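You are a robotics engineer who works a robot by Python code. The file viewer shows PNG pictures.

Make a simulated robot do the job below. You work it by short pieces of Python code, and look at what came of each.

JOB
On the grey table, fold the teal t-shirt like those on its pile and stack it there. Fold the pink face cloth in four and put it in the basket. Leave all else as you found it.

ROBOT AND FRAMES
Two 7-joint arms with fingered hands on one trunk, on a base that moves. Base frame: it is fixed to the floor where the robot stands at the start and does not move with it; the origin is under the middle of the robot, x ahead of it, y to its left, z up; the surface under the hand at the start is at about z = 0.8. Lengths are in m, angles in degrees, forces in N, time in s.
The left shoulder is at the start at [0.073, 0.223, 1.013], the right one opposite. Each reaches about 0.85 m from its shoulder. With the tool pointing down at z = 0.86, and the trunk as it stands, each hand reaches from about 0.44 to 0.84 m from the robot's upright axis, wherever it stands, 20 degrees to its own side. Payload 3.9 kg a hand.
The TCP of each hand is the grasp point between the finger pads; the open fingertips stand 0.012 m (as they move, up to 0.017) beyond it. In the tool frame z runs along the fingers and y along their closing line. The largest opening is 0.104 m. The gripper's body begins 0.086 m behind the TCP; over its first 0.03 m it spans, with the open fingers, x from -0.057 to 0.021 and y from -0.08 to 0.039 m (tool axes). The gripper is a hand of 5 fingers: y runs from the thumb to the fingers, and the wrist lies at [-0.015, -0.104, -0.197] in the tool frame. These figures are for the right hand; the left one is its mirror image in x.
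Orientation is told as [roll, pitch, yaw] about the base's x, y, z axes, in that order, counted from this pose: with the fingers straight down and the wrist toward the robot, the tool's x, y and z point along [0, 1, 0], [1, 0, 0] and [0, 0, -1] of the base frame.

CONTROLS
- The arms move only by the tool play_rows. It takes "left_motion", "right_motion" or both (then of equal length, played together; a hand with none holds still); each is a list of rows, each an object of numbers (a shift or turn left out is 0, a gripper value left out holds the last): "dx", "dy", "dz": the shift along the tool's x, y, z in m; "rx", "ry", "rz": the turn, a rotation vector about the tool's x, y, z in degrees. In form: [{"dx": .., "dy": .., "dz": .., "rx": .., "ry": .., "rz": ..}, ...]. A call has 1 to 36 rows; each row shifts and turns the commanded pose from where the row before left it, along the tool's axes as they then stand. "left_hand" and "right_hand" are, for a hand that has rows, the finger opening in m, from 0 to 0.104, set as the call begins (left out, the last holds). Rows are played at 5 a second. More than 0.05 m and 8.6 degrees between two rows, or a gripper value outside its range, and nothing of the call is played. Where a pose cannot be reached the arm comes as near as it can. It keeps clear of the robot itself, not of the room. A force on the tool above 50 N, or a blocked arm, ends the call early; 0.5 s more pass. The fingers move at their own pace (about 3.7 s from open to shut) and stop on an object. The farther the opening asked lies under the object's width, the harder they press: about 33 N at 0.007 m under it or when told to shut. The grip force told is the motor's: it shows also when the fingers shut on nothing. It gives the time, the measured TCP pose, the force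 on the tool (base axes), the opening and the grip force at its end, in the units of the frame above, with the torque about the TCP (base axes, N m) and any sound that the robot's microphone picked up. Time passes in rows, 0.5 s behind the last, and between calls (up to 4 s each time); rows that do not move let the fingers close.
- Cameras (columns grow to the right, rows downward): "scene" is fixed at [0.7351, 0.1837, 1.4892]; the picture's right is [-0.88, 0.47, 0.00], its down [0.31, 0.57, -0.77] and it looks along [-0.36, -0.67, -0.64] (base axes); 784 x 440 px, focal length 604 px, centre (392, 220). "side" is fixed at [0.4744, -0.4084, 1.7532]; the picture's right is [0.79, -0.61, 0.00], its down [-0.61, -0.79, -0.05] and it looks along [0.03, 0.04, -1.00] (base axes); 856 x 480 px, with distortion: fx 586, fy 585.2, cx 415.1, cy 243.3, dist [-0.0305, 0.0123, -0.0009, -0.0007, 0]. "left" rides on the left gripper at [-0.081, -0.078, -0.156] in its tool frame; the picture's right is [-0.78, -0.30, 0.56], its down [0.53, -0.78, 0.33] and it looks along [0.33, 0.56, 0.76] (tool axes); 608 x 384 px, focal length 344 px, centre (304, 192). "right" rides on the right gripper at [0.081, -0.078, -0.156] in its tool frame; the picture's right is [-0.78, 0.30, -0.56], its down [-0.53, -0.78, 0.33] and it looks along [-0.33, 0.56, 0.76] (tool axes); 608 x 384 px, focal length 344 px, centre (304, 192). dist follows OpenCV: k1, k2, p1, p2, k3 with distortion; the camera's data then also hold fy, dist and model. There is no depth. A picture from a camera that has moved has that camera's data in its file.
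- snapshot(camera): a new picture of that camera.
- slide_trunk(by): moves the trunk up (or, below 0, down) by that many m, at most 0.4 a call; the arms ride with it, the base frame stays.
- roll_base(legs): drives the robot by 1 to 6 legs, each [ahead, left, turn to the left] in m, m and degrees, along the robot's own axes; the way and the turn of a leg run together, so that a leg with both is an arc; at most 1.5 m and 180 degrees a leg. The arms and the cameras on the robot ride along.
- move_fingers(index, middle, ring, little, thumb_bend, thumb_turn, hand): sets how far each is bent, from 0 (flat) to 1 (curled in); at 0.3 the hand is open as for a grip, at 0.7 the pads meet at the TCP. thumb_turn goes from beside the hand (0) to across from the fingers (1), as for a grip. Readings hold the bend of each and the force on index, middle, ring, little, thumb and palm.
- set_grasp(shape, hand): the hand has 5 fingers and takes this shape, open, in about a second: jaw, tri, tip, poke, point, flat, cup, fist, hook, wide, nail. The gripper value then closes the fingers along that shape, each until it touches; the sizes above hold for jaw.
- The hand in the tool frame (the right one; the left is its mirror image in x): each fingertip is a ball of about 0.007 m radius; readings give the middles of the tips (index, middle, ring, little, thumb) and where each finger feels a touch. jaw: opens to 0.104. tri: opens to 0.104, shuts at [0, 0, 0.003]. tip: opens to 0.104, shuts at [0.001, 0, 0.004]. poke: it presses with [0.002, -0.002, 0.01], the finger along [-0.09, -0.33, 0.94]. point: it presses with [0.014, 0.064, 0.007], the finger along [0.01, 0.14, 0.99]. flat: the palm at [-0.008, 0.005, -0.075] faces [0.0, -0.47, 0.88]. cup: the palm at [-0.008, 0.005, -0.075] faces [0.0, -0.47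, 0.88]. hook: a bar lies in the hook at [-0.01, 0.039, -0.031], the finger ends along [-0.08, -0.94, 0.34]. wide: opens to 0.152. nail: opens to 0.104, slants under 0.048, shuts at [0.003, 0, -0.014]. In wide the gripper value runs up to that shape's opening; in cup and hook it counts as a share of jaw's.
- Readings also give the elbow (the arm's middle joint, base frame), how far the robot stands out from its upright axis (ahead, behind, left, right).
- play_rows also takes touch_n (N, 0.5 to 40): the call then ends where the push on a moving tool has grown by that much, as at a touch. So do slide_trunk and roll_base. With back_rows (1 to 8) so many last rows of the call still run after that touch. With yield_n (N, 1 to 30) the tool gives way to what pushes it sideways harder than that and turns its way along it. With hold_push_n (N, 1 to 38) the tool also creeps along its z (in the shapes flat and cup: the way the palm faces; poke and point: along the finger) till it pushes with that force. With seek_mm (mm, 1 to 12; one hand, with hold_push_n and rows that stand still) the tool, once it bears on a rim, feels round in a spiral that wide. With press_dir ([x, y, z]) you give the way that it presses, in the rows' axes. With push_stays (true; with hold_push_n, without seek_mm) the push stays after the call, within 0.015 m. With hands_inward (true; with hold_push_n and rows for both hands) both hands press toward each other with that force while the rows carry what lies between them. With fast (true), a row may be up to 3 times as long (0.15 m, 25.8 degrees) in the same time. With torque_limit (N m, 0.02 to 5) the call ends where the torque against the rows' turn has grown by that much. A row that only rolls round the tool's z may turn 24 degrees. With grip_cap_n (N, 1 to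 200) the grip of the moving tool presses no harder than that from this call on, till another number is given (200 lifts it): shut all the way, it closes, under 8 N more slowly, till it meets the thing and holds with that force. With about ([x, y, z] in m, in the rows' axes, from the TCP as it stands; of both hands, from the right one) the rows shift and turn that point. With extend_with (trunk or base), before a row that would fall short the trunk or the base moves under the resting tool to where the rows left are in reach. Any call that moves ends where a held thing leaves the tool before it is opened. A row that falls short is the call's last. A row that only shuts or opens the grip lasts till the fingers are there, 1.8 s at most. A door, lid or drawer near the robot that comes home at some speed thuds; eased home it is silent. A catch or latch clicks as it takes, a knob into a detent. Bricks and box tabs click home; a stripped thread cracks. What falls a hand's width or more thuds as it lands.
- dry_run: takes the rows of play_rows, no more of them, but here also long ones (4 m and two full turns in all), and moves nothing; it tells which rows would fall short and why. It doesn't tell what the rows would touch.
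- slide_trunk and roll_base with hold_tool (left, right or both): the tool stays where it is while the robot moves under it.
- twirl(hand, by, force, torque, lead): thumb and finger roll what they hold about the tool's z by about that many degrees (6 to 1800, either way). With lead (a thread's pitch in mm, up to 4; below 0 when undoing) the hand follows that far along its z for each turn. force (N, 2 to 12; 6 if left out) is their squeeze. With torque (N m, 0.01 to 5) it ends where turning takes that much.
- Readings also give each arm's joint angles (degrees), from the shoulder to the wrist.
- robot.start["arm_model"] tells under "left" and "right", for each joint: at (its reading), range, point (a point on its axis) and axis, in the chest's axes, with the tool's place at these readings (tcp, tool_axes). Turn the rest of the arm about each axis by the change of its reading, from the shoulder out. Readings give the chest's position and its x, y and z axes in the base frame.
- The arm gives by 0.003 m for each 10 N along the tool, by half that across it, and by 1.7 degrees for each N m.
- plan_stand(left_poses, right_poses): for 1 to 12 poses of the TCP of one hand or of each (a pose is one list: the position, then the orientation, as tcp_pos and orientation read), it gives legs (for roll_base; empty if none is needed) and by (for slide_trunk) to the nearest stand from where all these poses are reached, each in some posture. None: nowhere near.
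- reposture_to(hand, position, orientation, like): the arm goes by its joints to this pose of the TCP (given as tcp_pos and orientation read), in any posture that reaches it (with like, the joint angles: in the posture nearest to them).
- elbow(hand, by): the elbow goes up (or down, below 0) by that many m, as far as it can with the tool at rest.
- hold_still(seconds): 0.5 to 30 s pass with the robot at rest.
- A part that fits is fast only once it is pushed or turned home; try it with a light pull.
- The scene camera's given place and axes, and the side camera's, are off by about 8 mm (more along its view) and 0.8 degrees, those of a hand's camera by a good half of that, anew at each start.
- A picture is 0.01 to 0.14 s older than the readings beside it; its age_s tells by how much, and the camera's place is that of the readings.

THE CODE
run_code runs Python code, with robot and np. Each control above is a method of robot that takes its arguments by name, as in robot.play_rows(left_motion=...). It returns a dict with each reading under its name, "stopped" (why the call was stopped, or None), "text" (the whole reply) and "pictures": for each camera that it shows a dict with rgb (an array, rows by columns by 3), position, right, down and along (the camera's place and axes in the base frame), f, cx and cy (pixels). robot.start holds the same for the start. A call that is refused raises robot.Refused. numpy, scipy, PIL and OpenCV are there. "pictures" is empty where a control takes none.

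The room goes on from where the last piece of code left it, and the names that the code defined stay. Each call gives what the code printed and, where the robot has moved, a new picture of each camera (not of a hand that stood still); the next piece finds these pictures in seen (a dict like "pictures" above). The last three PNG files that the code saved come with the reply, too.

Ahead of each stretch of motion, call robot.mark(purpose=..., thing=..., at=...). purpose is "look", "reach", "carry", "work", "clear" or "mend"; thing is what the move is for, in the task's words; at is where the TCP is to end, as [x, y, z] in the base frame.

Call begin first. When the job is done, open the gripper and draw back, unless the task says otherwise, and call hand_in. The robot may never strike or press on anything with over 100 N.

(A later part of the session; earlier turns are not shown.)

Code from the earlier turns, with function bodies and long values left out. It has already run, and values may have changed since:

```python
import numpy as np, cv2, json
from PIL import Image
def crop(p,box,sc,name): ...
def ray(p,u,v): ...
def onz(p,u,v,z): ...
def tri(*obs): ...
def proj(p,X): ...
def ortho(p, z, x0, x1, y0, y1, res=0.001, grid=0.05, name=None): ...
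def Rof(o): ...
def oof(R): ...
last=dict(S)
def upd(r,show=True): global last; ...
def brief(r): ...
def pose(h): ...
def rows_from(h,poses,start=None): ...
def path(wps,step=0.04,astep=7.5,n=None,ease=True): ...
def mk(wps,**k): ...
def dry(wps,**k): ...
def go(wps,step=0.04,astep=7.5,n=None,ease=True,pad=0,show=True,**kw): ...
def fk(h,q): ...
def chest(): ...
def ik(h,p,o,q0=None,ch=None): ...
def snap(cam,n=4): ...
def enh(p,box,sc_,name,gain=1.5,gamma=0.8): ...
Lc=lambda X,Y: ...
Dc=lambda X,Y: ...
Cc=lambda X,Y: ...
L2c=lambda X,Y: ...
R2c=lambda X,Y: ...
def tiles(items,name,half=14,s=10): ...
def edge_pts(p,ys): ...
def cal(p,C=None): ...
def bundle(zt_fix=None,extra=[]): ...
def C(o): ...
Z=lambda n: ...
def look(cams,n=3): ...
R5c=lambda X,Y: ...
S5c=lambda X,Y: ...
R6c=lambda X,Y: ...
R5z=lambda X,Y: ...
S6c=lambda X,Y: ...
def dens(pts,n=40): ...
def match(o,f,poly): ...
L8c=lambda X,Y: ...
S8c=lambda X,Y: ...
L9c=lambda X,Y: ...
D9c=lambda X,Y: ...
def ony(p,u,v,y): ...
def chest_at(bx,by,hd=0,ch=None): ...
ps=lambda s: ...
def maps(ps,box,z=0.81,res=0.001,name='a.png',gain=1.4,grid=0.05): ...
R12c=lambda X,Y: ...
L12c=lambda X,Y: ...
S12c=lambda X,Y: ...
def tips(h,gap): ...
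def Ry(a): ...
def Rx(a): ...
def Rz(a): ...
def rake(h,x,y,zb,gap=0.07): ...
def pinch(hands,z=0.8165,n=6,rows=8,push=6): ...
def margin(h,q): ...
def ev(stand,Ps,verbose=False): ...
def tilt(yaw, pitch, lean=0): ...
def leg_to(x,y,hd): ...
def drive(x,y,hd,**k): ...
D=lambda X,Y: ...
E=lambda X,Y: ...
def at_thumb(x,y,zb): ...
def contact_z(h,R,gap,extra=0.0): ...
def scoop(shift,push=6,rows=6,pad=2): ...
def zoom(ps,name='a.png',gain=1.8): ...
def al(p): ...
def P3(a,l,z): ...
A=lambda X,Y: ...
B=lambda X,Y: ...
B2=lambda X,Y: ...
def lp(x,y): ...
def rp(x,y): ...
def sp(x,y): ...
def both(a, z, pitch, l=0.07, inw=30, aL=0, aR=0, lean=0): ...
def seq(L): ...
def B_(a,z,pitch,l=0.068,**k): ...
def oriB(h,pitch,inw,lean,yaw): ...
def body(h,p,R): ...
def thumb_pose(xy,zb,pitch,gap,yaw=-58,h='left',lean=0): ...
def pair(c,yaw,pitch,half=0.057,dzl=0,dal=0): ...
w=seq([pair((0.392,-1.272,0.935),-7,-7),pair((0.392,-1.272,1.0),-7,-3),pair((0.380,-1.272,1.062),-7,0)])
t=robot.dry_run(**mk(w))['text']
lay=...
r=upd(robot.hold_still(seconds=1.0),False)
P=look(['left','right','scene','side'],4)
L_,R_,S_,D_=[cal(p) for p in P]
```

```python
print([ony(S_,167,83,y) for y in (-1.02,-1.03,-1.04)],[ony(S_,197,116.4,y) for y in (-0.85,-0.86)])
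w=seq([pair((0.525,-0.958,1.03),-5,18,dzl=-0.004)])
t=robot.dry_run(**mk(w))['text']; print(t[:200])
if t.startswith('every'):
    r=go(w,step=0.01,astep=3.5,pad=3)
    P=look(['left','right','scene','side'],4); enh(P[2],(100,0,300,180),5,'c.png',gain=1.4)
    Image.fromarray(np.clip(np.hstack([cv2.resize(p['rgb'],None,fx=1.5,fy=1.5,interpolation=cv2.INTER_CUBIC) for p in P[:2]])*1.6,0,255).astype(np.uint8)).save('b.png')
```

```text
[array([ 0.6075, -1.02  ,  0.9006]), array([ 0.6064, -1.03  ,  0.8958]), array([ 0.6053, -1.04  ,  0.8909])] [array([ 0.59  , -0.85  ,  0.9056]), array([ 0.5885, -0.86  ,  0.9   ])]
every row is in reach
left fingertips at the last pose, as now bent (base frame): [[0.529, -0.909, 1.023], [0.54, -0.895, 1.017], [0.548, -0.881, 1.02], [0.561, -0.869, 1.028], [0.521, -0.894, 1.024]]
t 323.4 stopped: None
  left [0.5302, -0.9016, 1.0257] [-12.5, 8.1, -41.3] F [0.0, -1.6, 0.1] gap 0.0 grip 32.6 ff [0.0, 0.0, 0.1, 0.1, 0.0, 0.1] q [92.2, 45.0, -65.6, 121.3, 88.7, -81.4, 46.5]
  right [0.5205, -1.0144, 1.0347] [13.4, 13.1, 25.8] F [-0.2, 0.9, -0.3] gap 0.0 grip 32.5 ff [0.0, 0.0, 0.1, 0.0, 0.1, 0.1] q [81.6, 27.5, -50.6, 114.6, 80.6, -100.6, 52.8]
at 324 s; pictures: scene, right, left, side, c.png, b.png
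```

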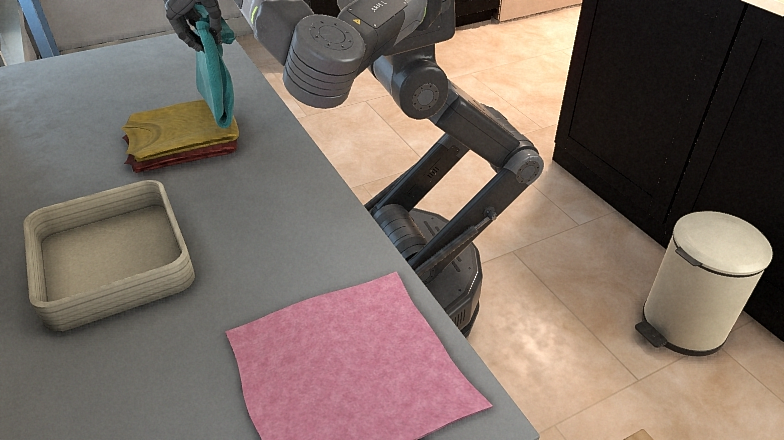

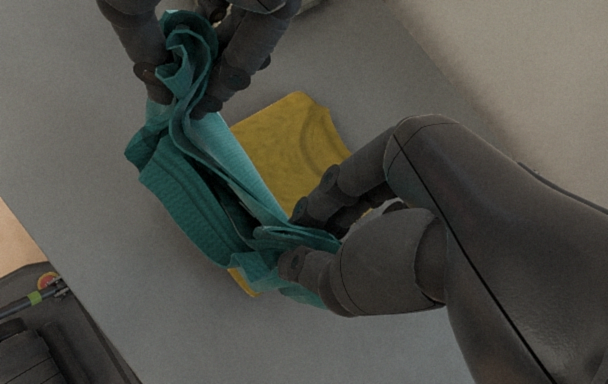

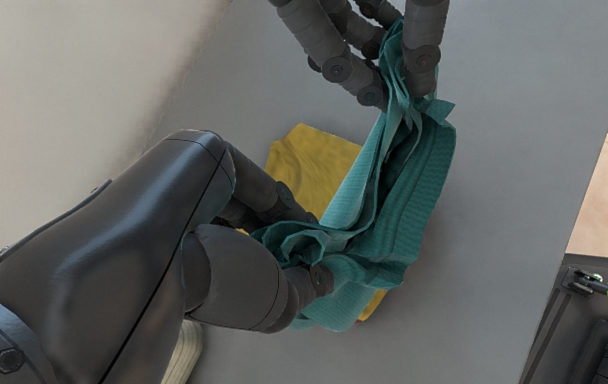

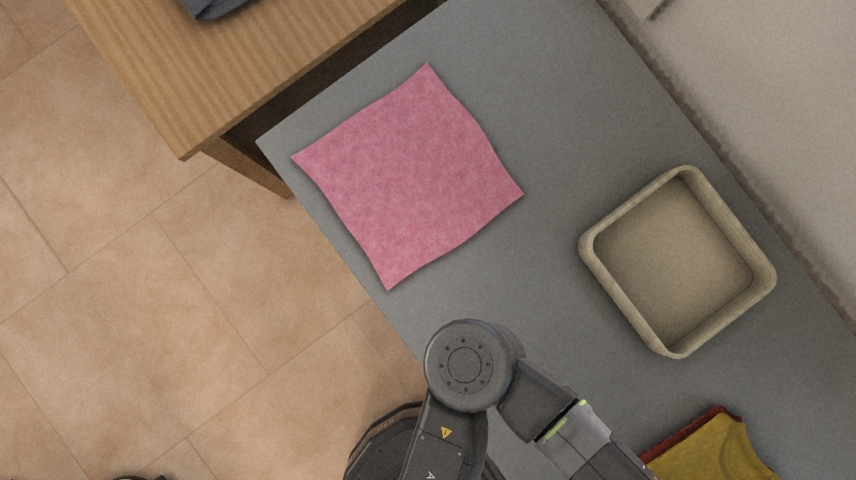

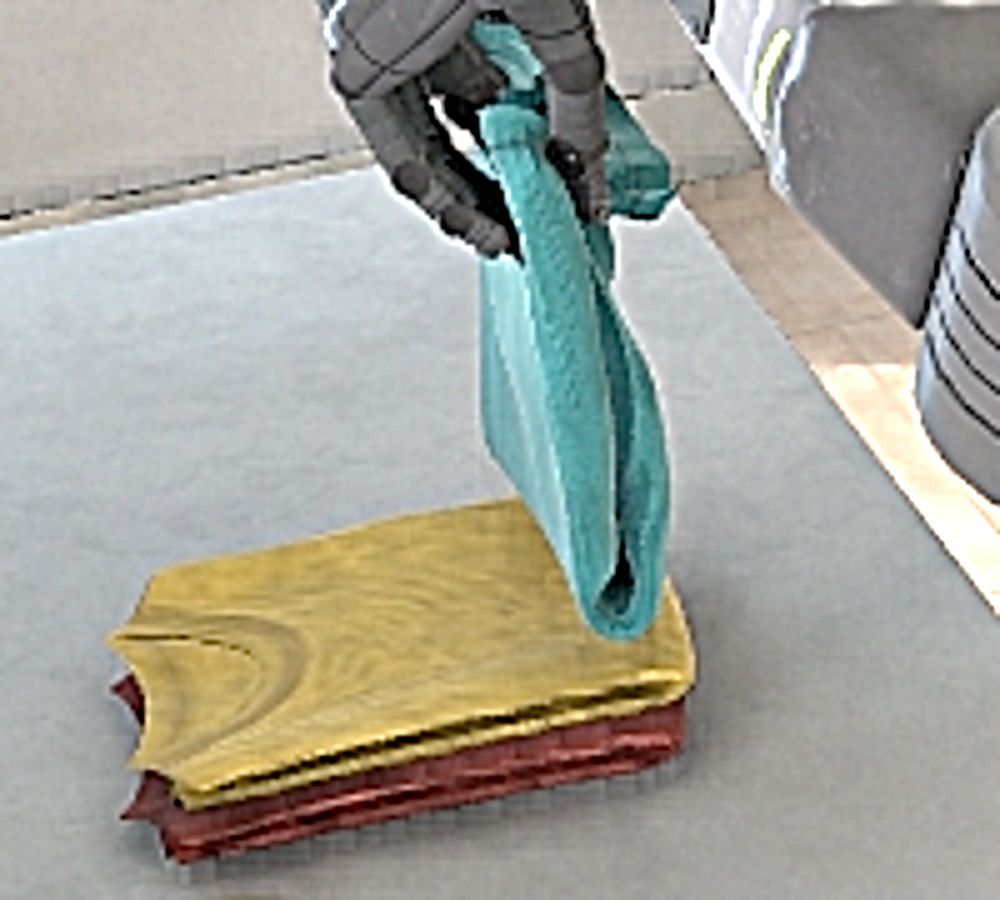

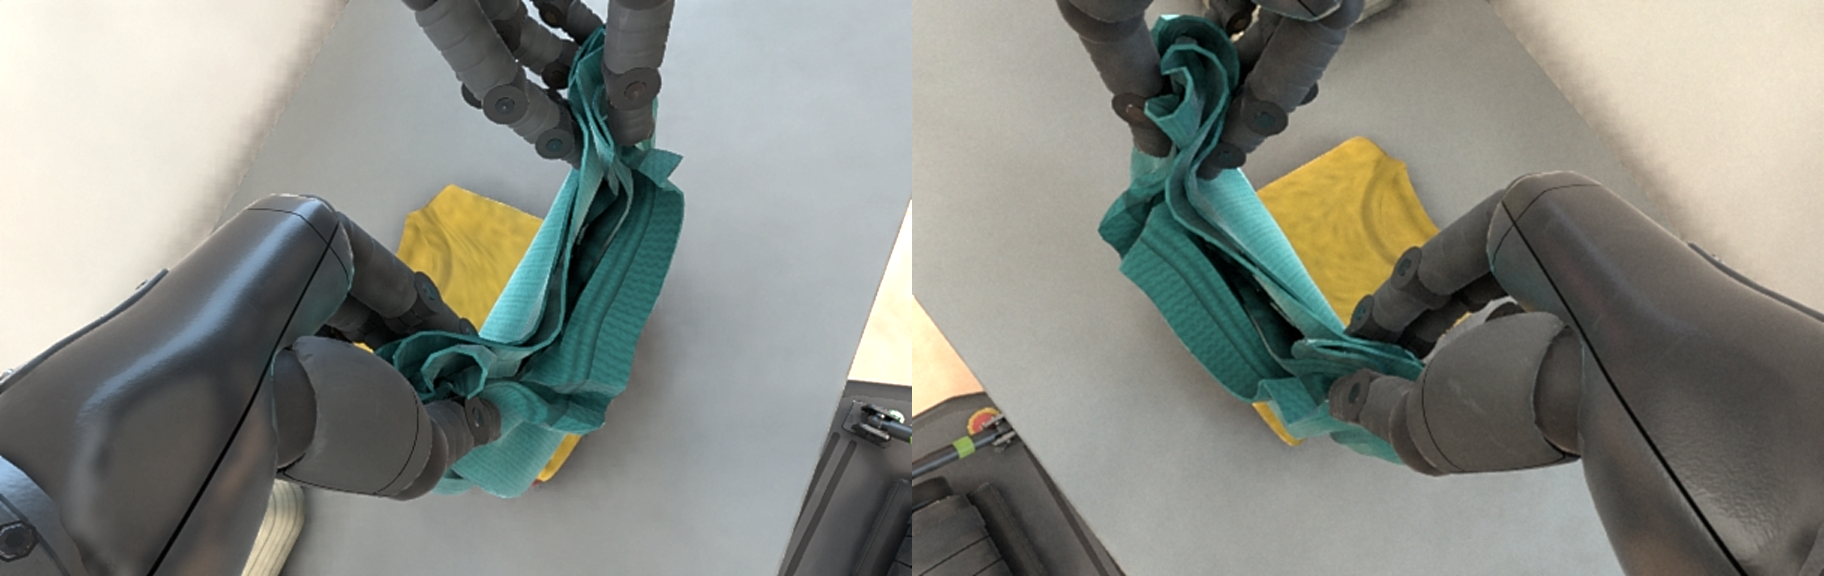

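```python
P=look(['left','right','scene','side'],1) if False else None
print(pose('left'),pose('right'))
```

```text
(array([ 0.5302, -0.9016,  1.0257]), array([[ 0.6214,  0.7438, -0.2462],
       [ 0.7536, -0.6534, -0.0718],
       [-0.2143, -0.1409, -0.9666]])) (array([ 0.5205, -1.0144,  1.0347]), array([[-0.3761,  0.8769, -0.2994],
       [ 0.8987,  0.4239,  0.1127],
       [ 0.2257, -0.2267, -0.9475]]))
at 324 s; pictures: none, as the robot has not moved
```

```python
P=look(['left','right','scene','side'],3)
zoom(P[:2]) if False else None
from PIL import Image
Image.fromarray(np.hstack([P[0]['rgb'],P[1]['rgb']]).astype(np.uint8)).save('hands.png')
enh(P[2],(100,0,400,220),4,'sc.png',1.3)
```

```text
at 324 s; pictures: hands.png, sc.png
```

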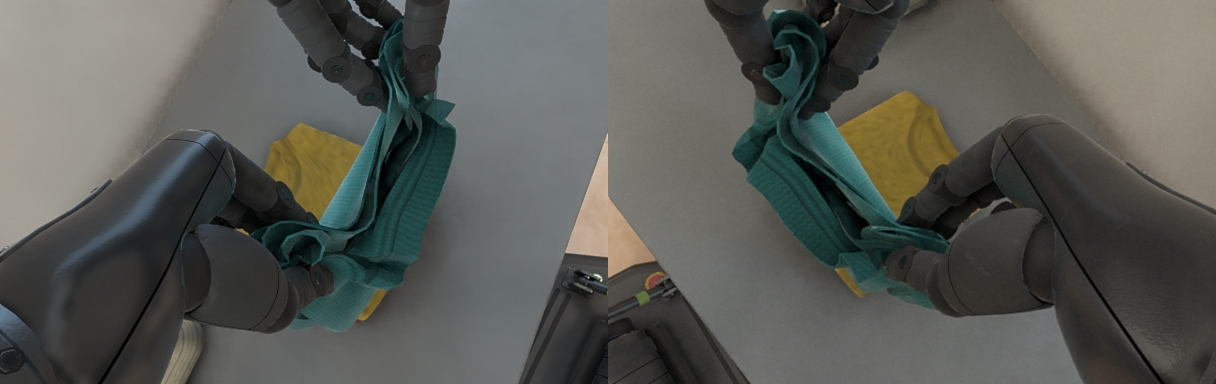

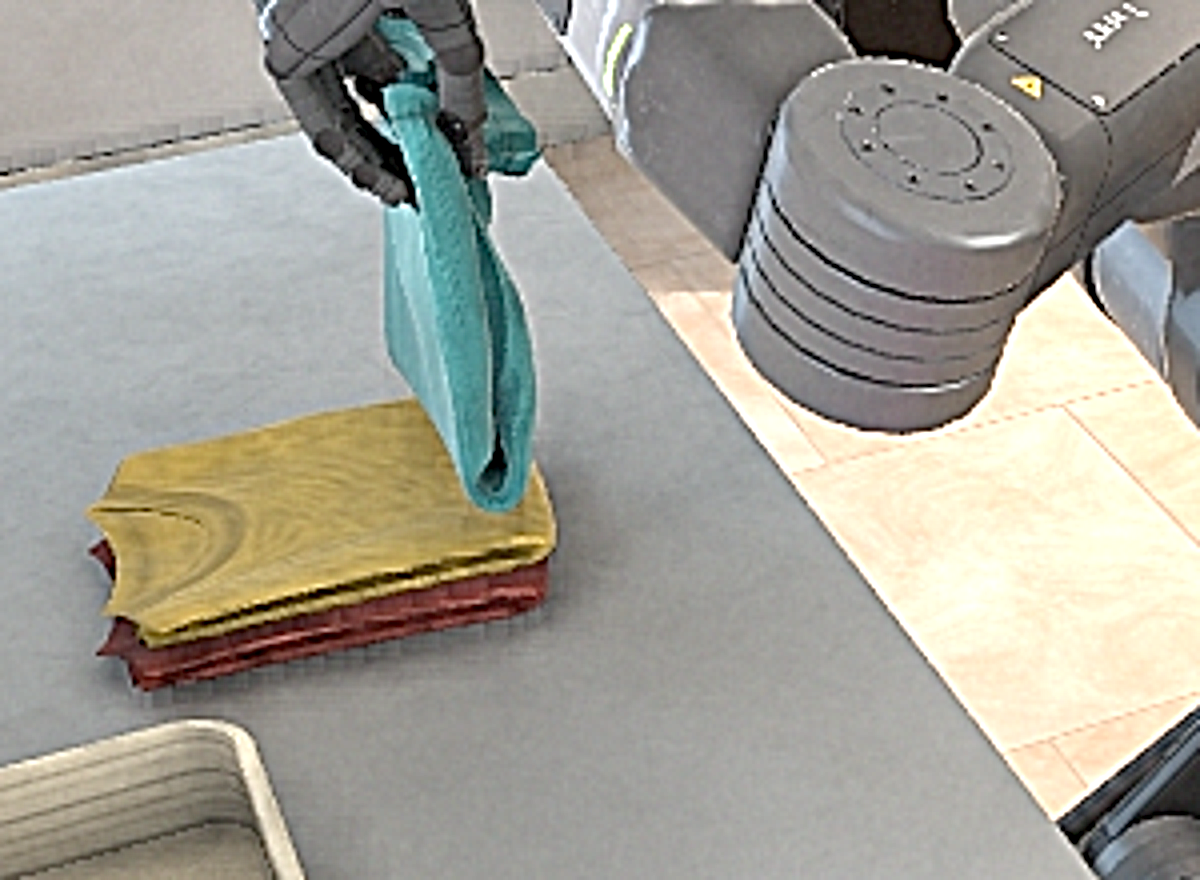

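```python
def pc(dx,h,pitch,dzl=-0.003,x0=0.515,y0=-0.957): 
    return pair((x0+dx,y0-0.087*dx*0.6,0.85+h),-5,pitch,dzl=dzl)
L1=[pc(0.0,0.163,18),pc(0.012,0.152,20),pc(0.04,0.142,24)]
L2=[pc(0.09,0.118,30),pc(0.13,0.08,35),pc(0.155,0.045,38)]
print(robot.dry_run(**mk(seq(L1+L2)))['text'][:300])
robot.mark(purpose='carry',thing='teal t-shirt onto its pile',at=[0.67,-0.965,0.88])
r=go(seq(L1),step=0.012)
P=look(['left','right','scene'],3)
Image.fromarray(np.hstack([P[0]['rgb'],P[1]['rgb']]).astype(np.uint8)).save('hands.png')
enh(P[2],(100,0,400,220),4,'sc.png',1.3)
```

```text
every row is in reach
left fingertips at the last pose, as now bent (base frame): [[0.672, -0.915, 0.889], [0.681, -0.901, 0.88], [0.689, -0.886, 0.881], [0.704, -0.875, 0.885], [0.666, -0.9, 0.894]]
right fingertips at the last pose, as now bent (base frame): [[0.667, -1.011, 0.891], [0.671, -1.027
t 325.3 stopped: None
  left [0.5591, -0.9019, 0.9887] [-15.8, 13.2, -42.0] F [-0.3, -1.9, -0.6] gap 0.0 grip 33.4 ff [0.0, 0.0, 0.0, 0.1, 0.1, 0.0] q [87.8, 42.9, -67.9, 112.5, 89.3, -80.4, 39.8]
  right [0.5495, -1.016, 0.9942] [16.6, 18.0, 26.6] F [-0.5, 1.7, -0.1] gap 0.0 grip 32.6 ff [0.1, 0.1, 0.0, 0.0, 0.1, 0.0] q [77.6, 26.6, -52.9, 106.2, 79.6, -97.8, 46.3]
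at 325 s; pictures: scene, right, left, side, hands.png, sc.png
```

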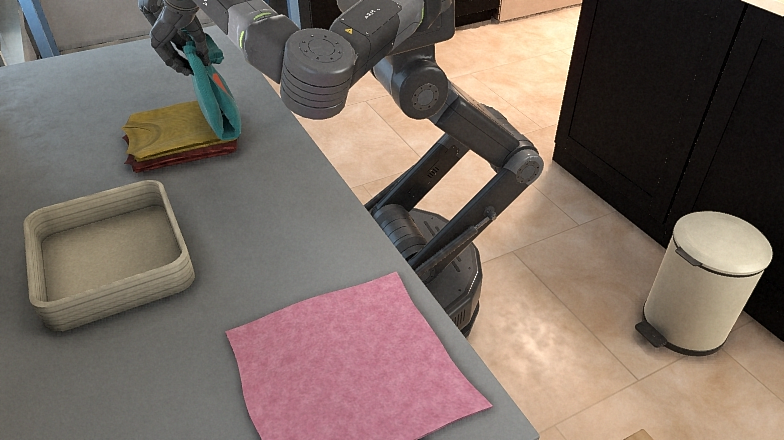

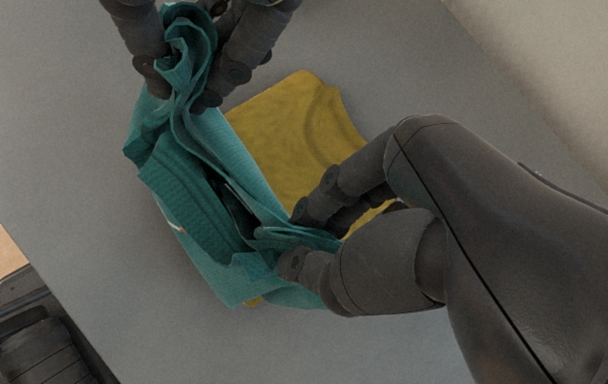

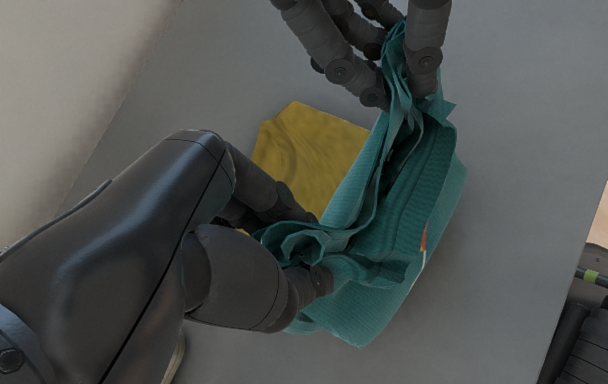

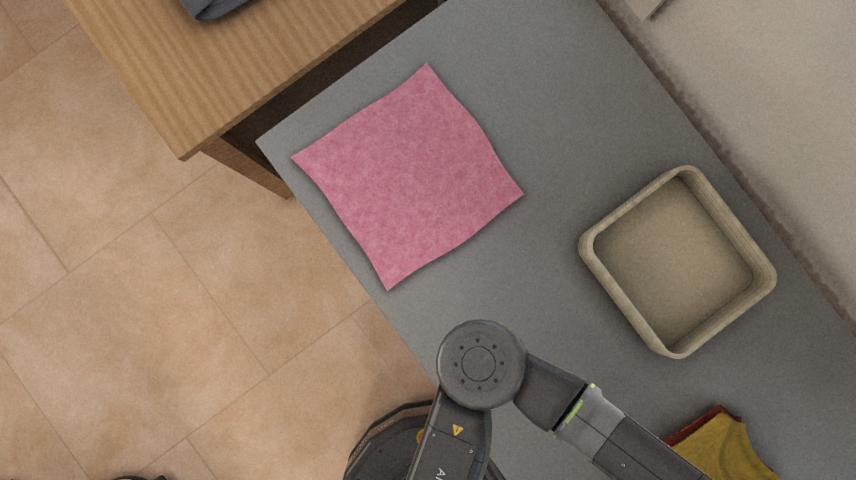

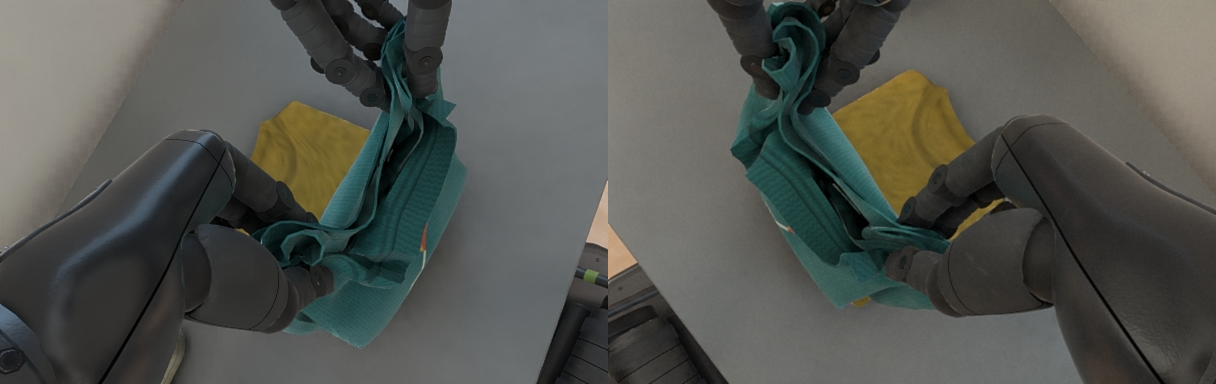

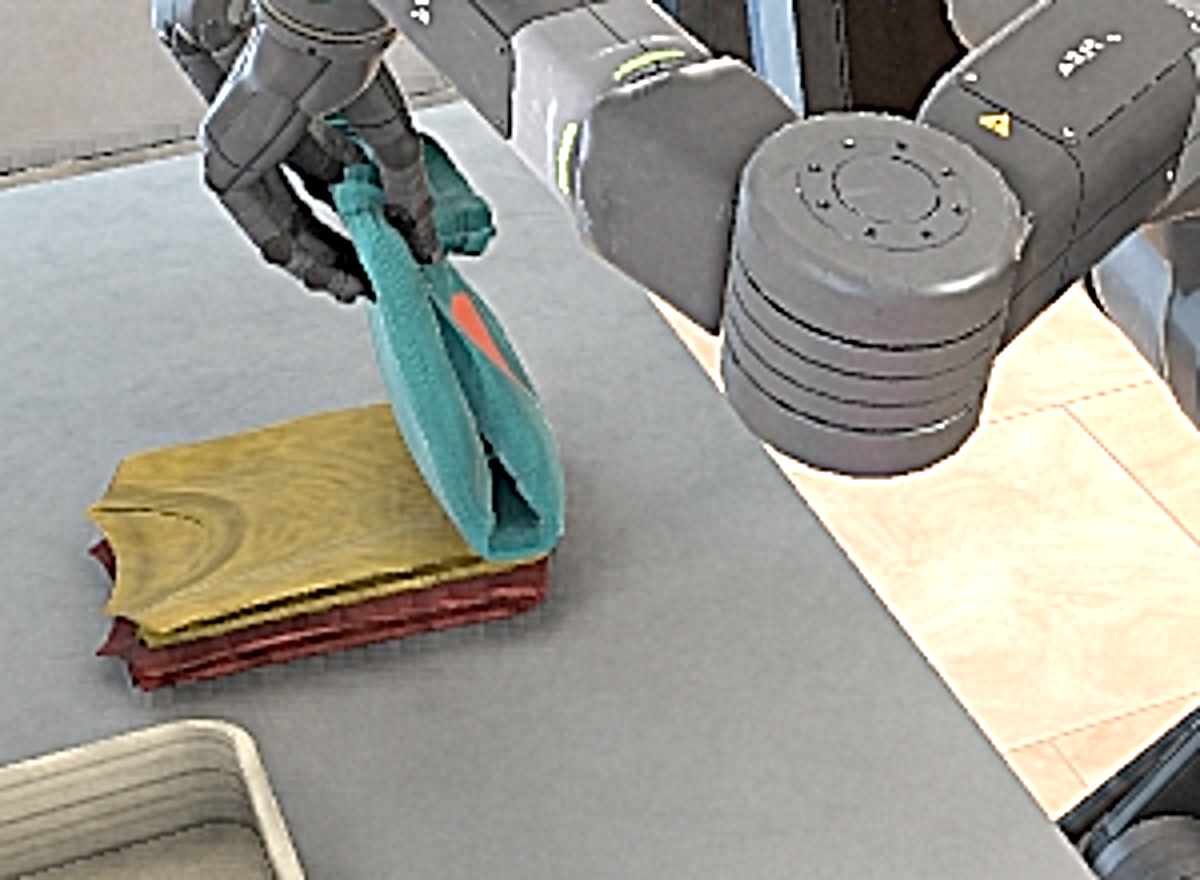

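```python
maps(P[:3],(0.45,0.77,-1.12,-0.80),z=0.845,res=0.0007,name='a.png',gain=1.6)
```

```text
at 325 s; pictures: a.png
```

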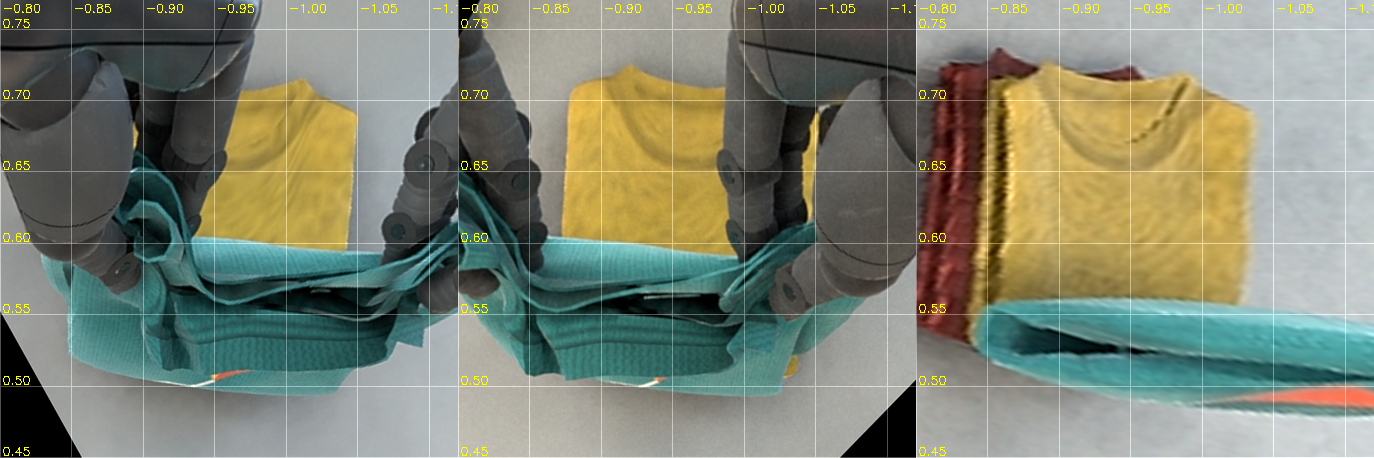

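```python
L2=[pc(0.09,0.118,30,y0=-0.959),pc(0.13,0.08,35,dzl=-0.002,y0=-0.959),pc(0.152,0.048,39,dzl=-0.001,y0=-0.958)]
print(robot.dry_run(**mk(seq(L2)))['text'][:100])
r=go(seq(L2),step=0.015)
P=look(['left','right','scene'],3)
maps(P[:3],(0.45,0.77,-1.12,-0.80),z=0.855,res=0.0007,name='a.png',gain=1.6)
enh(P[2],(80,20,320,200),5,'sc.png',1.3)
```

```text
every row is in reach
left fingertips at the last pose, as now bent (base frame): [[0.67, -0.916, 0.
t 328.0 stopped: None
  left [0.6722, -0.9086, 0.8971] [-26.0, 25.3, -45.2] F [0.1, -1.7, -0.6] gap 0.0 grip 32.4 ff [0.1, 0.0, 0.0, 0.0, 0.0, 0.0] q [82.1, 26.7, -71.8, 68.6, 95.4, -82.9, 13.9]
  right [0.662, -1.0227, 0.8991] [25.9, 30.9, 30.4] F [0.2, 1.5, 0.2] gap 0.0 grip 32.5 ff [0.1, 0.0, 0.1, 0.0, 0.0, 0.0] q [77.1, 12.3, -57.4, 59.2, 79.9, -94.2, 19.2]
at 328 s; pictures: scene, right, left, side, a.png, sc.png
```

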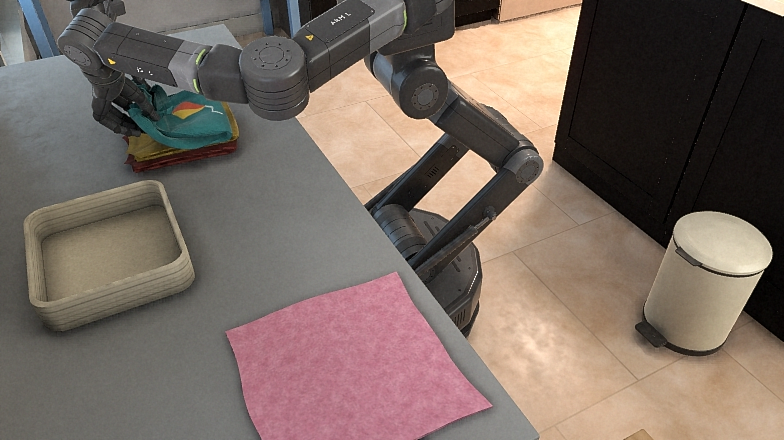

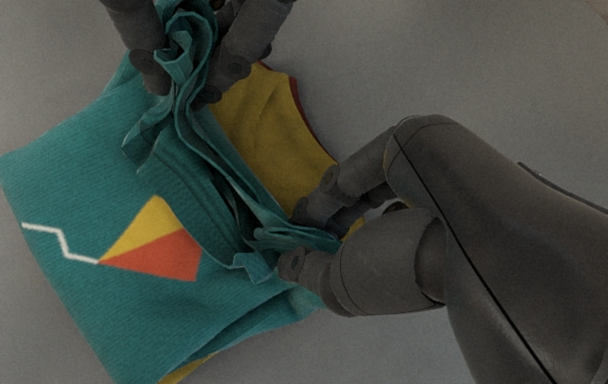

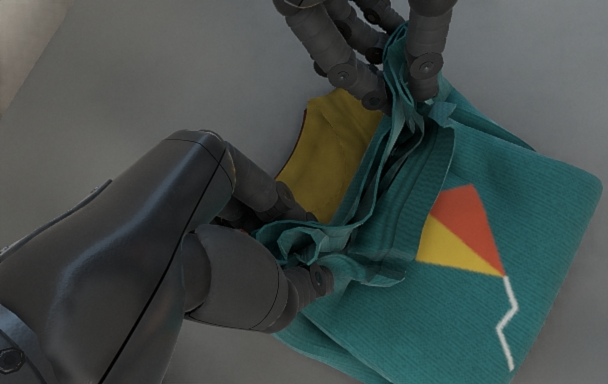

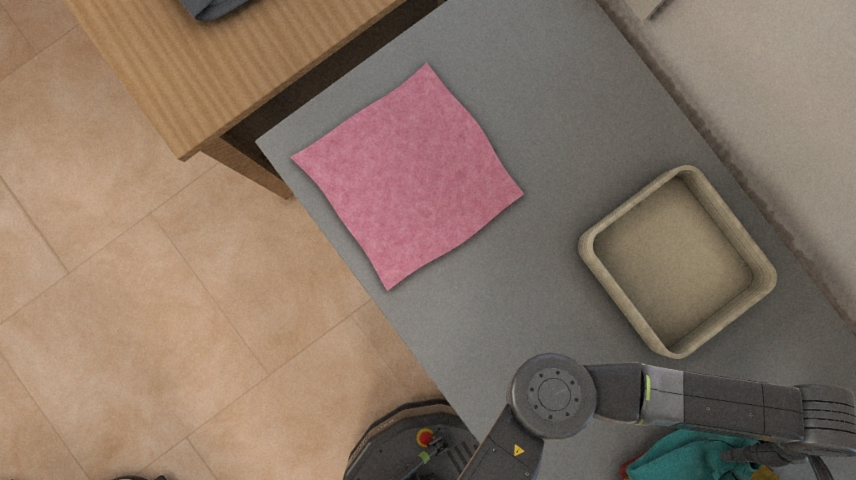

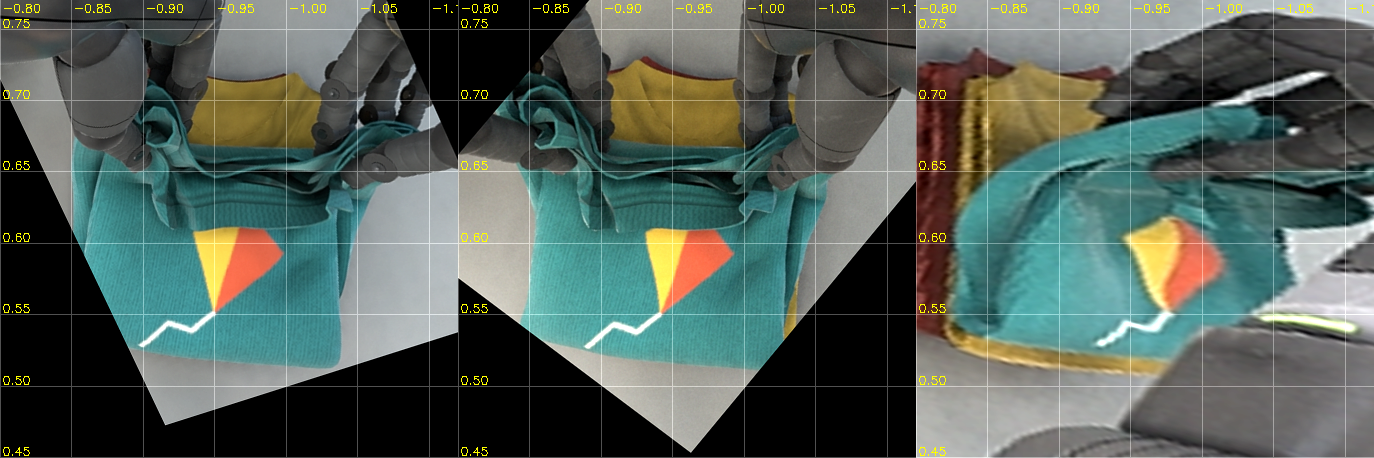

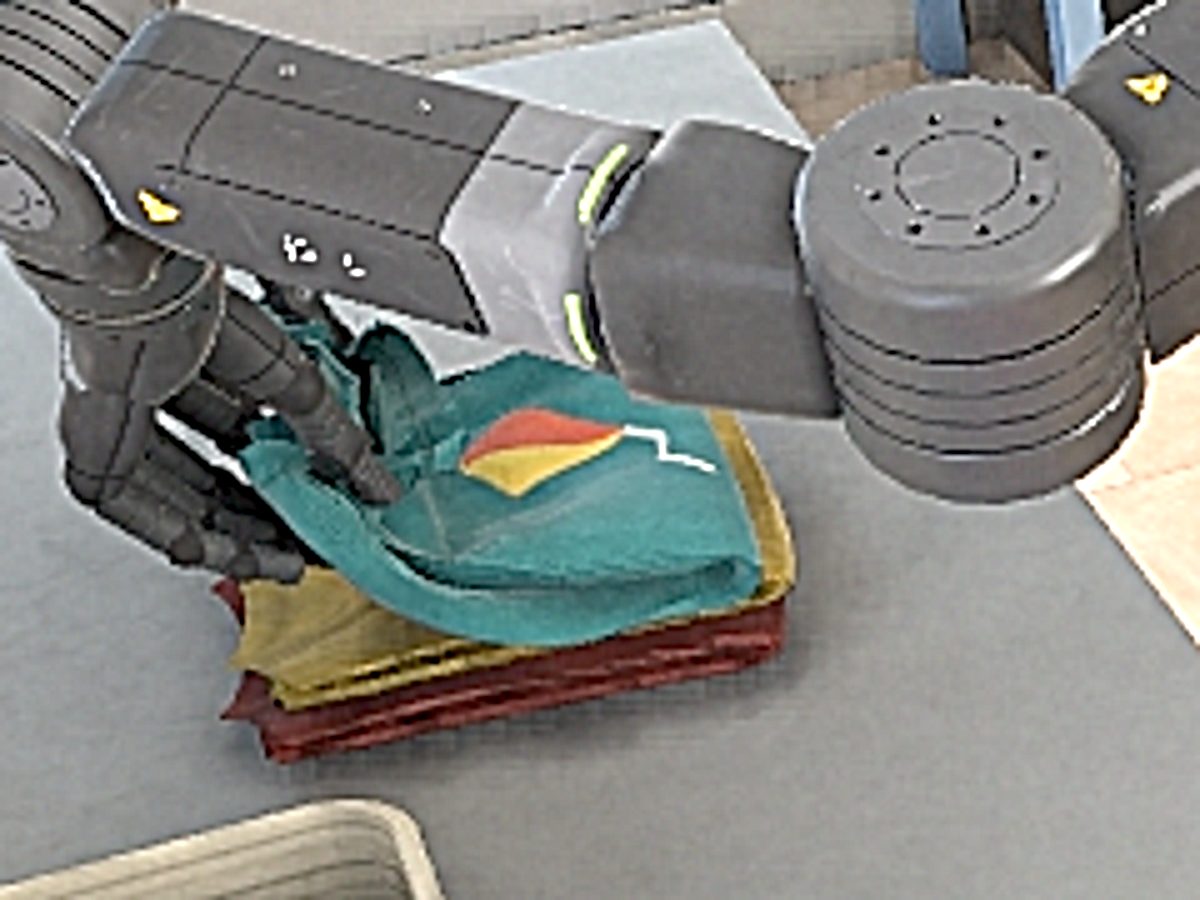

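```python
for pit in (42,48,54,60):
  for x in (0.675,0.70,0.73):
    w=seq([pair((0.675,-0.967,0.878),-5,pit),pair((x+0.001,-0.967-0.087*(x-0.675),0.880),-5,pit)])
    t=robot.dry_run(**mk(w,step=0.015))['text']
    print(pit,x,t[:260].replace('\n',' | ') if not t.startswith('every') else 'OK')
print(last.keys())
```

```text
42 0.675 OK
42 0.7 OK
42 0.73 right hand would fall short: row 6 (row 6: joint 4 at its end (1 is at the shoulder); short by 0.013 m and 0.0 degrees; the last pose is in reach with the trunk moved by -0.05 m; with extend_with the robot looks for a place from which the rows are in reach) | le
48 0.675 OK
48 0.7 right hand would fall short: row 4 (row 4: the arm is stretched; short by 0.004 m and 0.0 degrees; the last pose is in reach with the trunk moved by -0.15 m; with extend_with the robot looks for a place from which the rows are in reach) | left fingertips at the 
48 0.73 left hand would fall short: row 6 (row 6: the arm is stretched; short by 0.009 m and 0.0 degrees; the last pose is in reach with the trunk moved by -0.15 m; with extend_with the robot looks for a place from which the rows are in reach) | right hand would fall sh
54 0.675 OK
54 0.7 right hand would fall short: row 3, 4 (row 3: the arm is stretched; short by 0.008 m and 1.0 degrees; the last pose is in reach with the trunk moved by -0.2 m; with extend_with the robot looks for a place from which the rows are in reach) | left fingertips at th
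54 0.73 left hand would fall short: row 5, 6 (row 5: the arm is stretched; short by 0.013 m and 0.0 degrees; the last pose is in reach with the trunk moved by -0.1 m; with extend_with the robot looks for a place from which the rows are in reach) | right hand would fall 
60 0.675 right hand would fall short: row 3 (row 3: the arm is stretched; short by 0.004 m and 5.0 degrees; the last pose is in reach with the trunk moved by -0.05 m; with extend_with the robot looks for a place from which the rows are in reach) | left fingertips at the 
60 0.7 left hand would fall short: row 4, 5 (row 4: the arm is stretched; short by 0.005 m and 0.0 degrees; the last pose is in reach with the trunk moved by -0.05 m; with extend_with the robot looks for a place from which the rows are in reach) | right hand would fall
60 0.73 left hand would fall short: row 5, 6, 7 (row 5: the arm is stretched; short by 0.017 m and 0.0 degrees; the last pose is in reach with the trunk moved by -0.15 m; with extend_with the robot looks for a place from which the rows are in reach) | right hand would f
dict_keys(['stopped', 'text', 'time_s', 'left_tcp_pos', 'left_orientation', 'left_ft_force', 'left_torque', 'left_finger_gap', 'left_grasp_force', 'left_shape', 'left_bend', 'left_finger forces', 'left_fingertips', 'left_joint angles', 'left_elbow', 'right_tcp_pos', 'right_orientation', 'right_ft_force', 'right_torque', 'right_finger_gap', 'right_grasp_force', 'right_shape', 'right_bend', 'right_finger forces', 'right_fingertips', 'right_joint angles', 'right_elbow', 'trunk travel left (down, up)', 'robot x, y, heading', 'stands out', 'chest position', 'chest axes', 'pictures', 'arm_model', "left joints allow a turn about the tool's z of", 'stopped in row 8 (left hand)', 'left_mean force', 'right_mean force',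 "right joints allow a turn about the tool's z of", 'left hand out of reach, approached as far as the arm can', 'right hand out of reach, approached as far as the arm can', 'left_touch'])
at 328 s; pictures: scene, side
```

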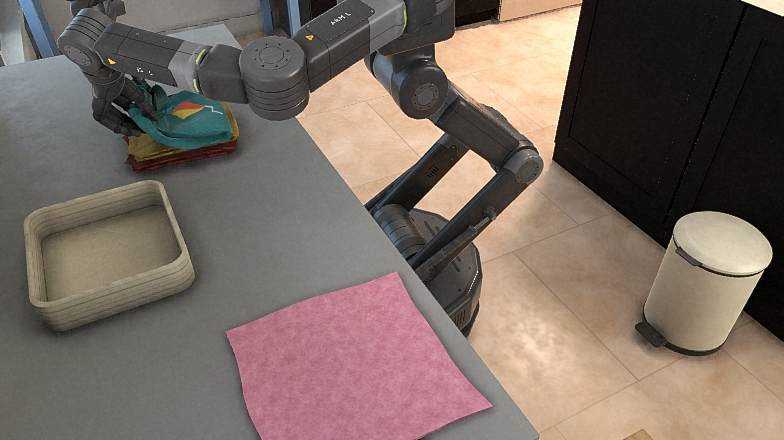

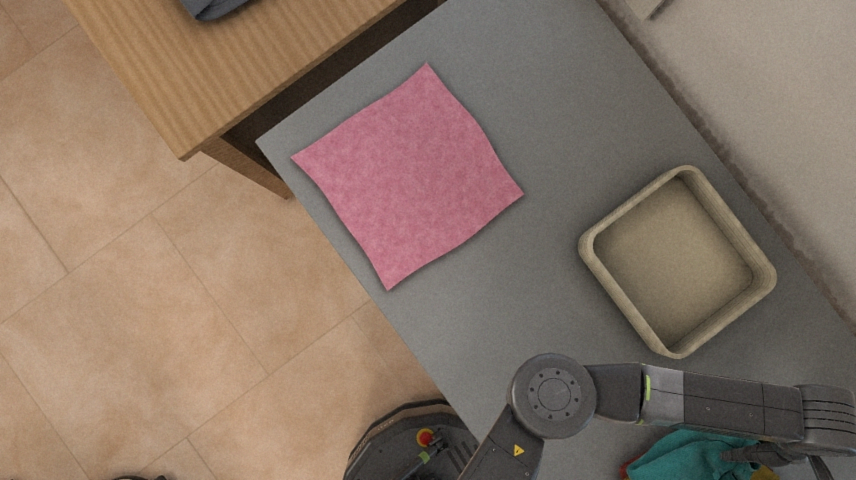

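```python
w=seq([pair((0.672,-0.968,0.877),-5,52)])
print(robot.dry_run(**mk(w,step=0.01))['text'][:900])
r=go(w,step=0.01,astep=4)
P=look(['left','right','scene'],3)
enh(P[2],(80,20,320,200),5,'sc.png',1.3)
```

```text
every row is in reach
left fingertips at the last pose, as now bent (base frame): [[0.674, -0.919, 0.874], [0.68, -0.904, 0.864], [0.689, -0.89, 0.863], [0.704, -0.879, 0.863], [0.669, -0.903, 0.881]]
right fingertips at the last pose, as now bent (base frame): [[0.667, -1.014, 0.871], [0.671, -1.03, 0.864], [0.673, -1.048, 0.864], [0.686, -1.062, 0.863], [0.66, -1.026, 0.88]]
t 330.3 stopped: None
  left [0.6776, -0.9116, 0.8774] [-35.9, 34.5, -50.2] F [0.0, -1.8, -0.3] gap 0.0 grip 33.5 ff [0.0, 0.1, 0.0, 0.1, 0.1, 0.0] q [81.8, 17.2, -71.9, 47.2, 100.4, -91.8, 6.3]
  right [0.6664, -1.0249, 0.8765] [35.0, 41.0, 35.8] F [0.5, 1.0, 0.9] gap 0.0 grip 33.0 ff [0.0, 0.0, 0.1, 0.0, 0.0, 0.1] q [80.4, 2.4, -57.8, 32.7, 82.7, -99.6, 8.5]
at 330 s; pictures: scene, right, left, side, sc.png
```

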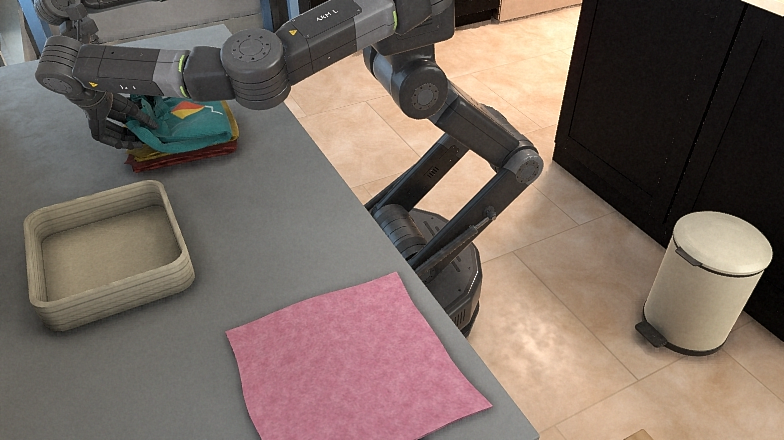

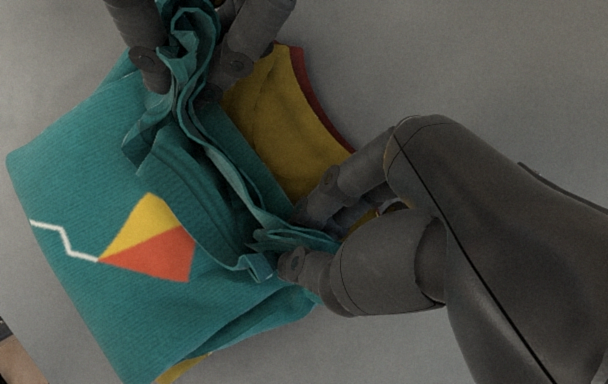

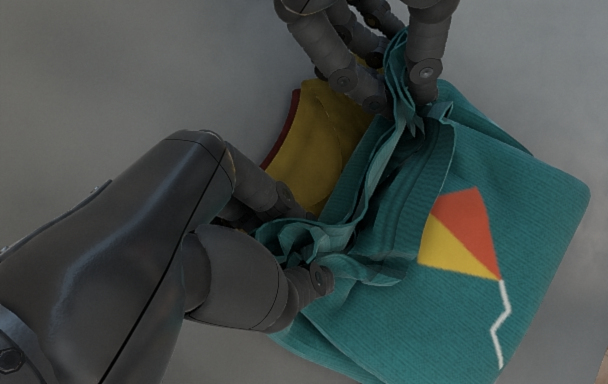

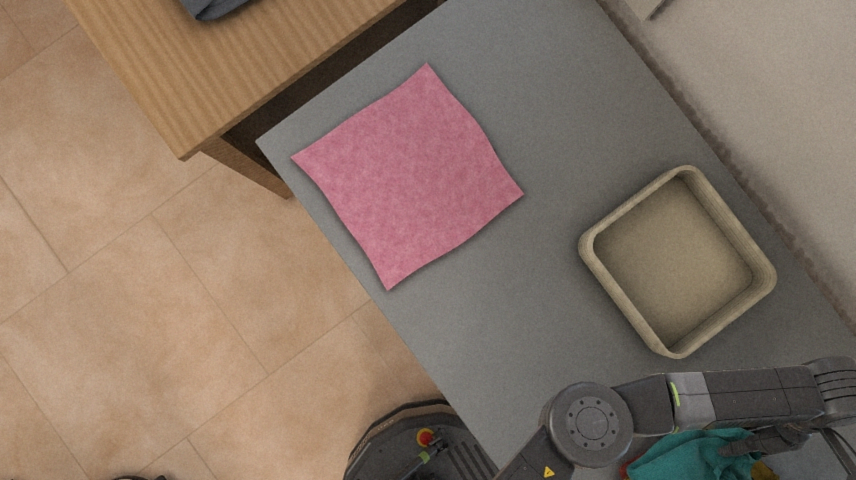

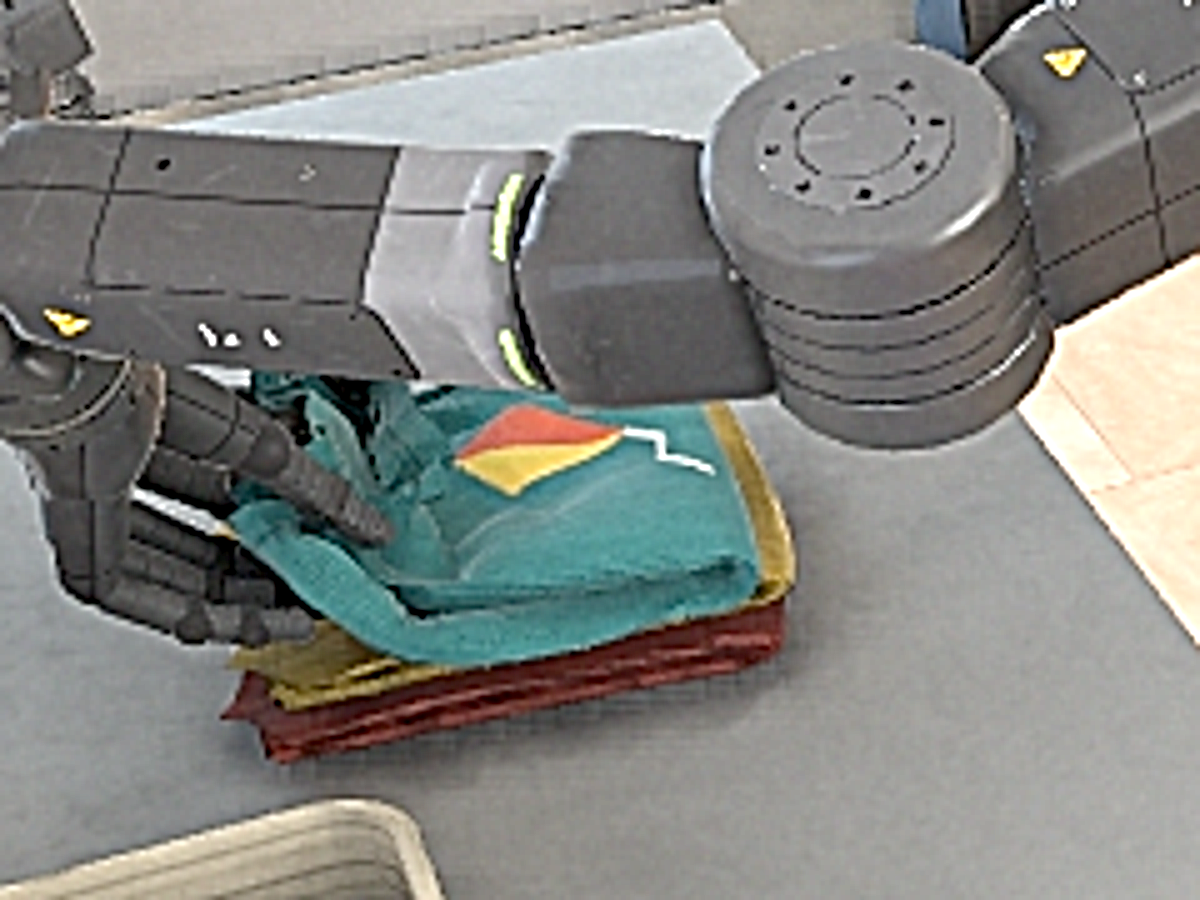

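```python
W=[pair((0.70,-0.970,0.876),-5,42),pair((0.73,-0.973,0.874),-5,33),pair((0.748,-0.975,0.876),-5,24)]
print(robot.dry_run(**mk(seq(W),step=0.01))['text'][:700])
```

```text
every row is in reach
left fingertips at the last pose, as now bent (base frame): [[0.751, -0.926, 0.873], [0.761, -0.912, 0.866], [0.769, -0.897, 0.869], [0.783, -0.886, 0.875], [0.744, -0.91, 0.875]]
right fingertips at the last pose, as now bent (base frame): [[0.747, -1.021, 0.87], [0.753, -1.037, 0.867], [0.755, -1.055, 0.868], [0.766, -1.07, 0.874], [0.736, -1.033, 0.876]]
at 330 s; pictures: scene, side
```

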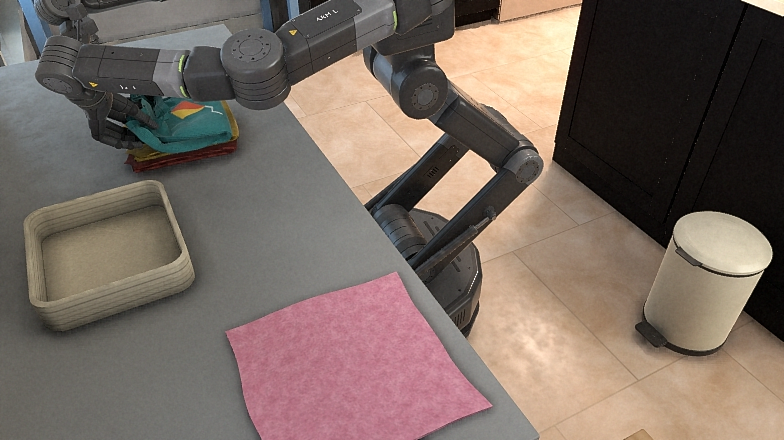

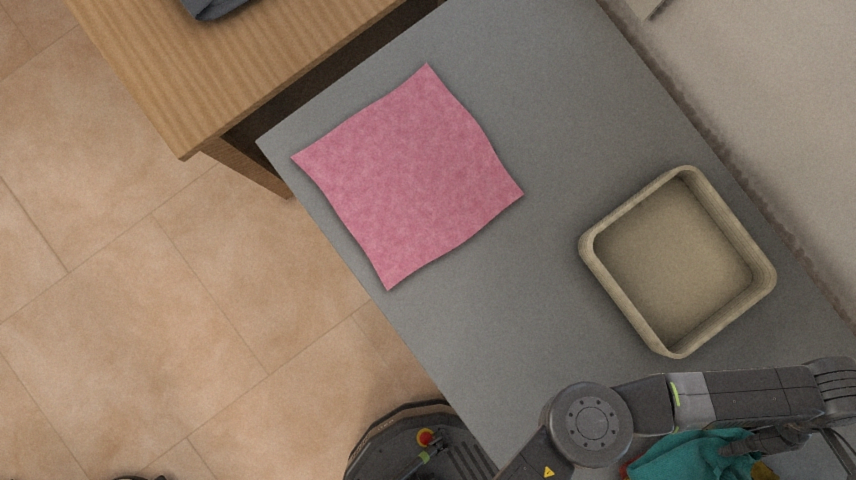

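```python
robot.mark(purpose='clear',thing='teal t-shirt',at=[0.748,-0.975,0.876])
r=robot.play_rows(left_motion=Z(4),right_motion=Z(4),left_hand=0.028,right_hand=0.028); upd(r)
r=go(seq(W[:1]),step=0.008,astep=4)
P=look(['left','right','scene'],3)
enh(P[2],(80,20,320,200),5,'sc.png',1.3)
```

```text
t 332.6 stopped: None
  left [0.6766, -0.9114, 0.8768] [-35.9, 34.6, -50.2] F [-0.3, -0.2, 0.2] gap 0.0286 grip 0.1 ff [0.1, 0.0, 0.1, 0.0, 0.1, 0.0] q [81.7, 17.4, -71.9, 47.6, 100.4, -91.8, 6.4]
  right [0.6668, -1.0251, 0.8766] [35.7, 41.2, 36.1] F [-0.3, 0.1, 0.9] gap 0.029 grip 0.1 ff [0.0, 0.1, 0.6, 0.0, 0.0, 0.0] q [80.7, 1.8, -57.7, 31.0, 82.8, -99.8, 7.7]
t 333.8 stopped: None
  left [0.7051, -0.9127, 0.8765] [-27.9, 27.4, -46.1] F [0.1, -1.0, 0.0] gap 0.0284 grip 0.1 ff [0.0, 0.0, 0.1, 0.0, 0.0, 0.0] q [82.4, 18.7, -71.6, 50.5, 95.8, -85.1, 4.4]
  right [0.6951, -1.0272, 0.8757] [27.8, 32.8, 31.6] F [-0.2, 0.1, 0.3] gap 0.029 grip 0.0 ff [0.1, 0.0, 0.1, 0.0, 0.0, 0.0] q [80.4, 4.2, -57.8, 36.9, 79.4, -92.7, 6.7]
at 334 s; pictures: scene, right, left, side, sc.png
```

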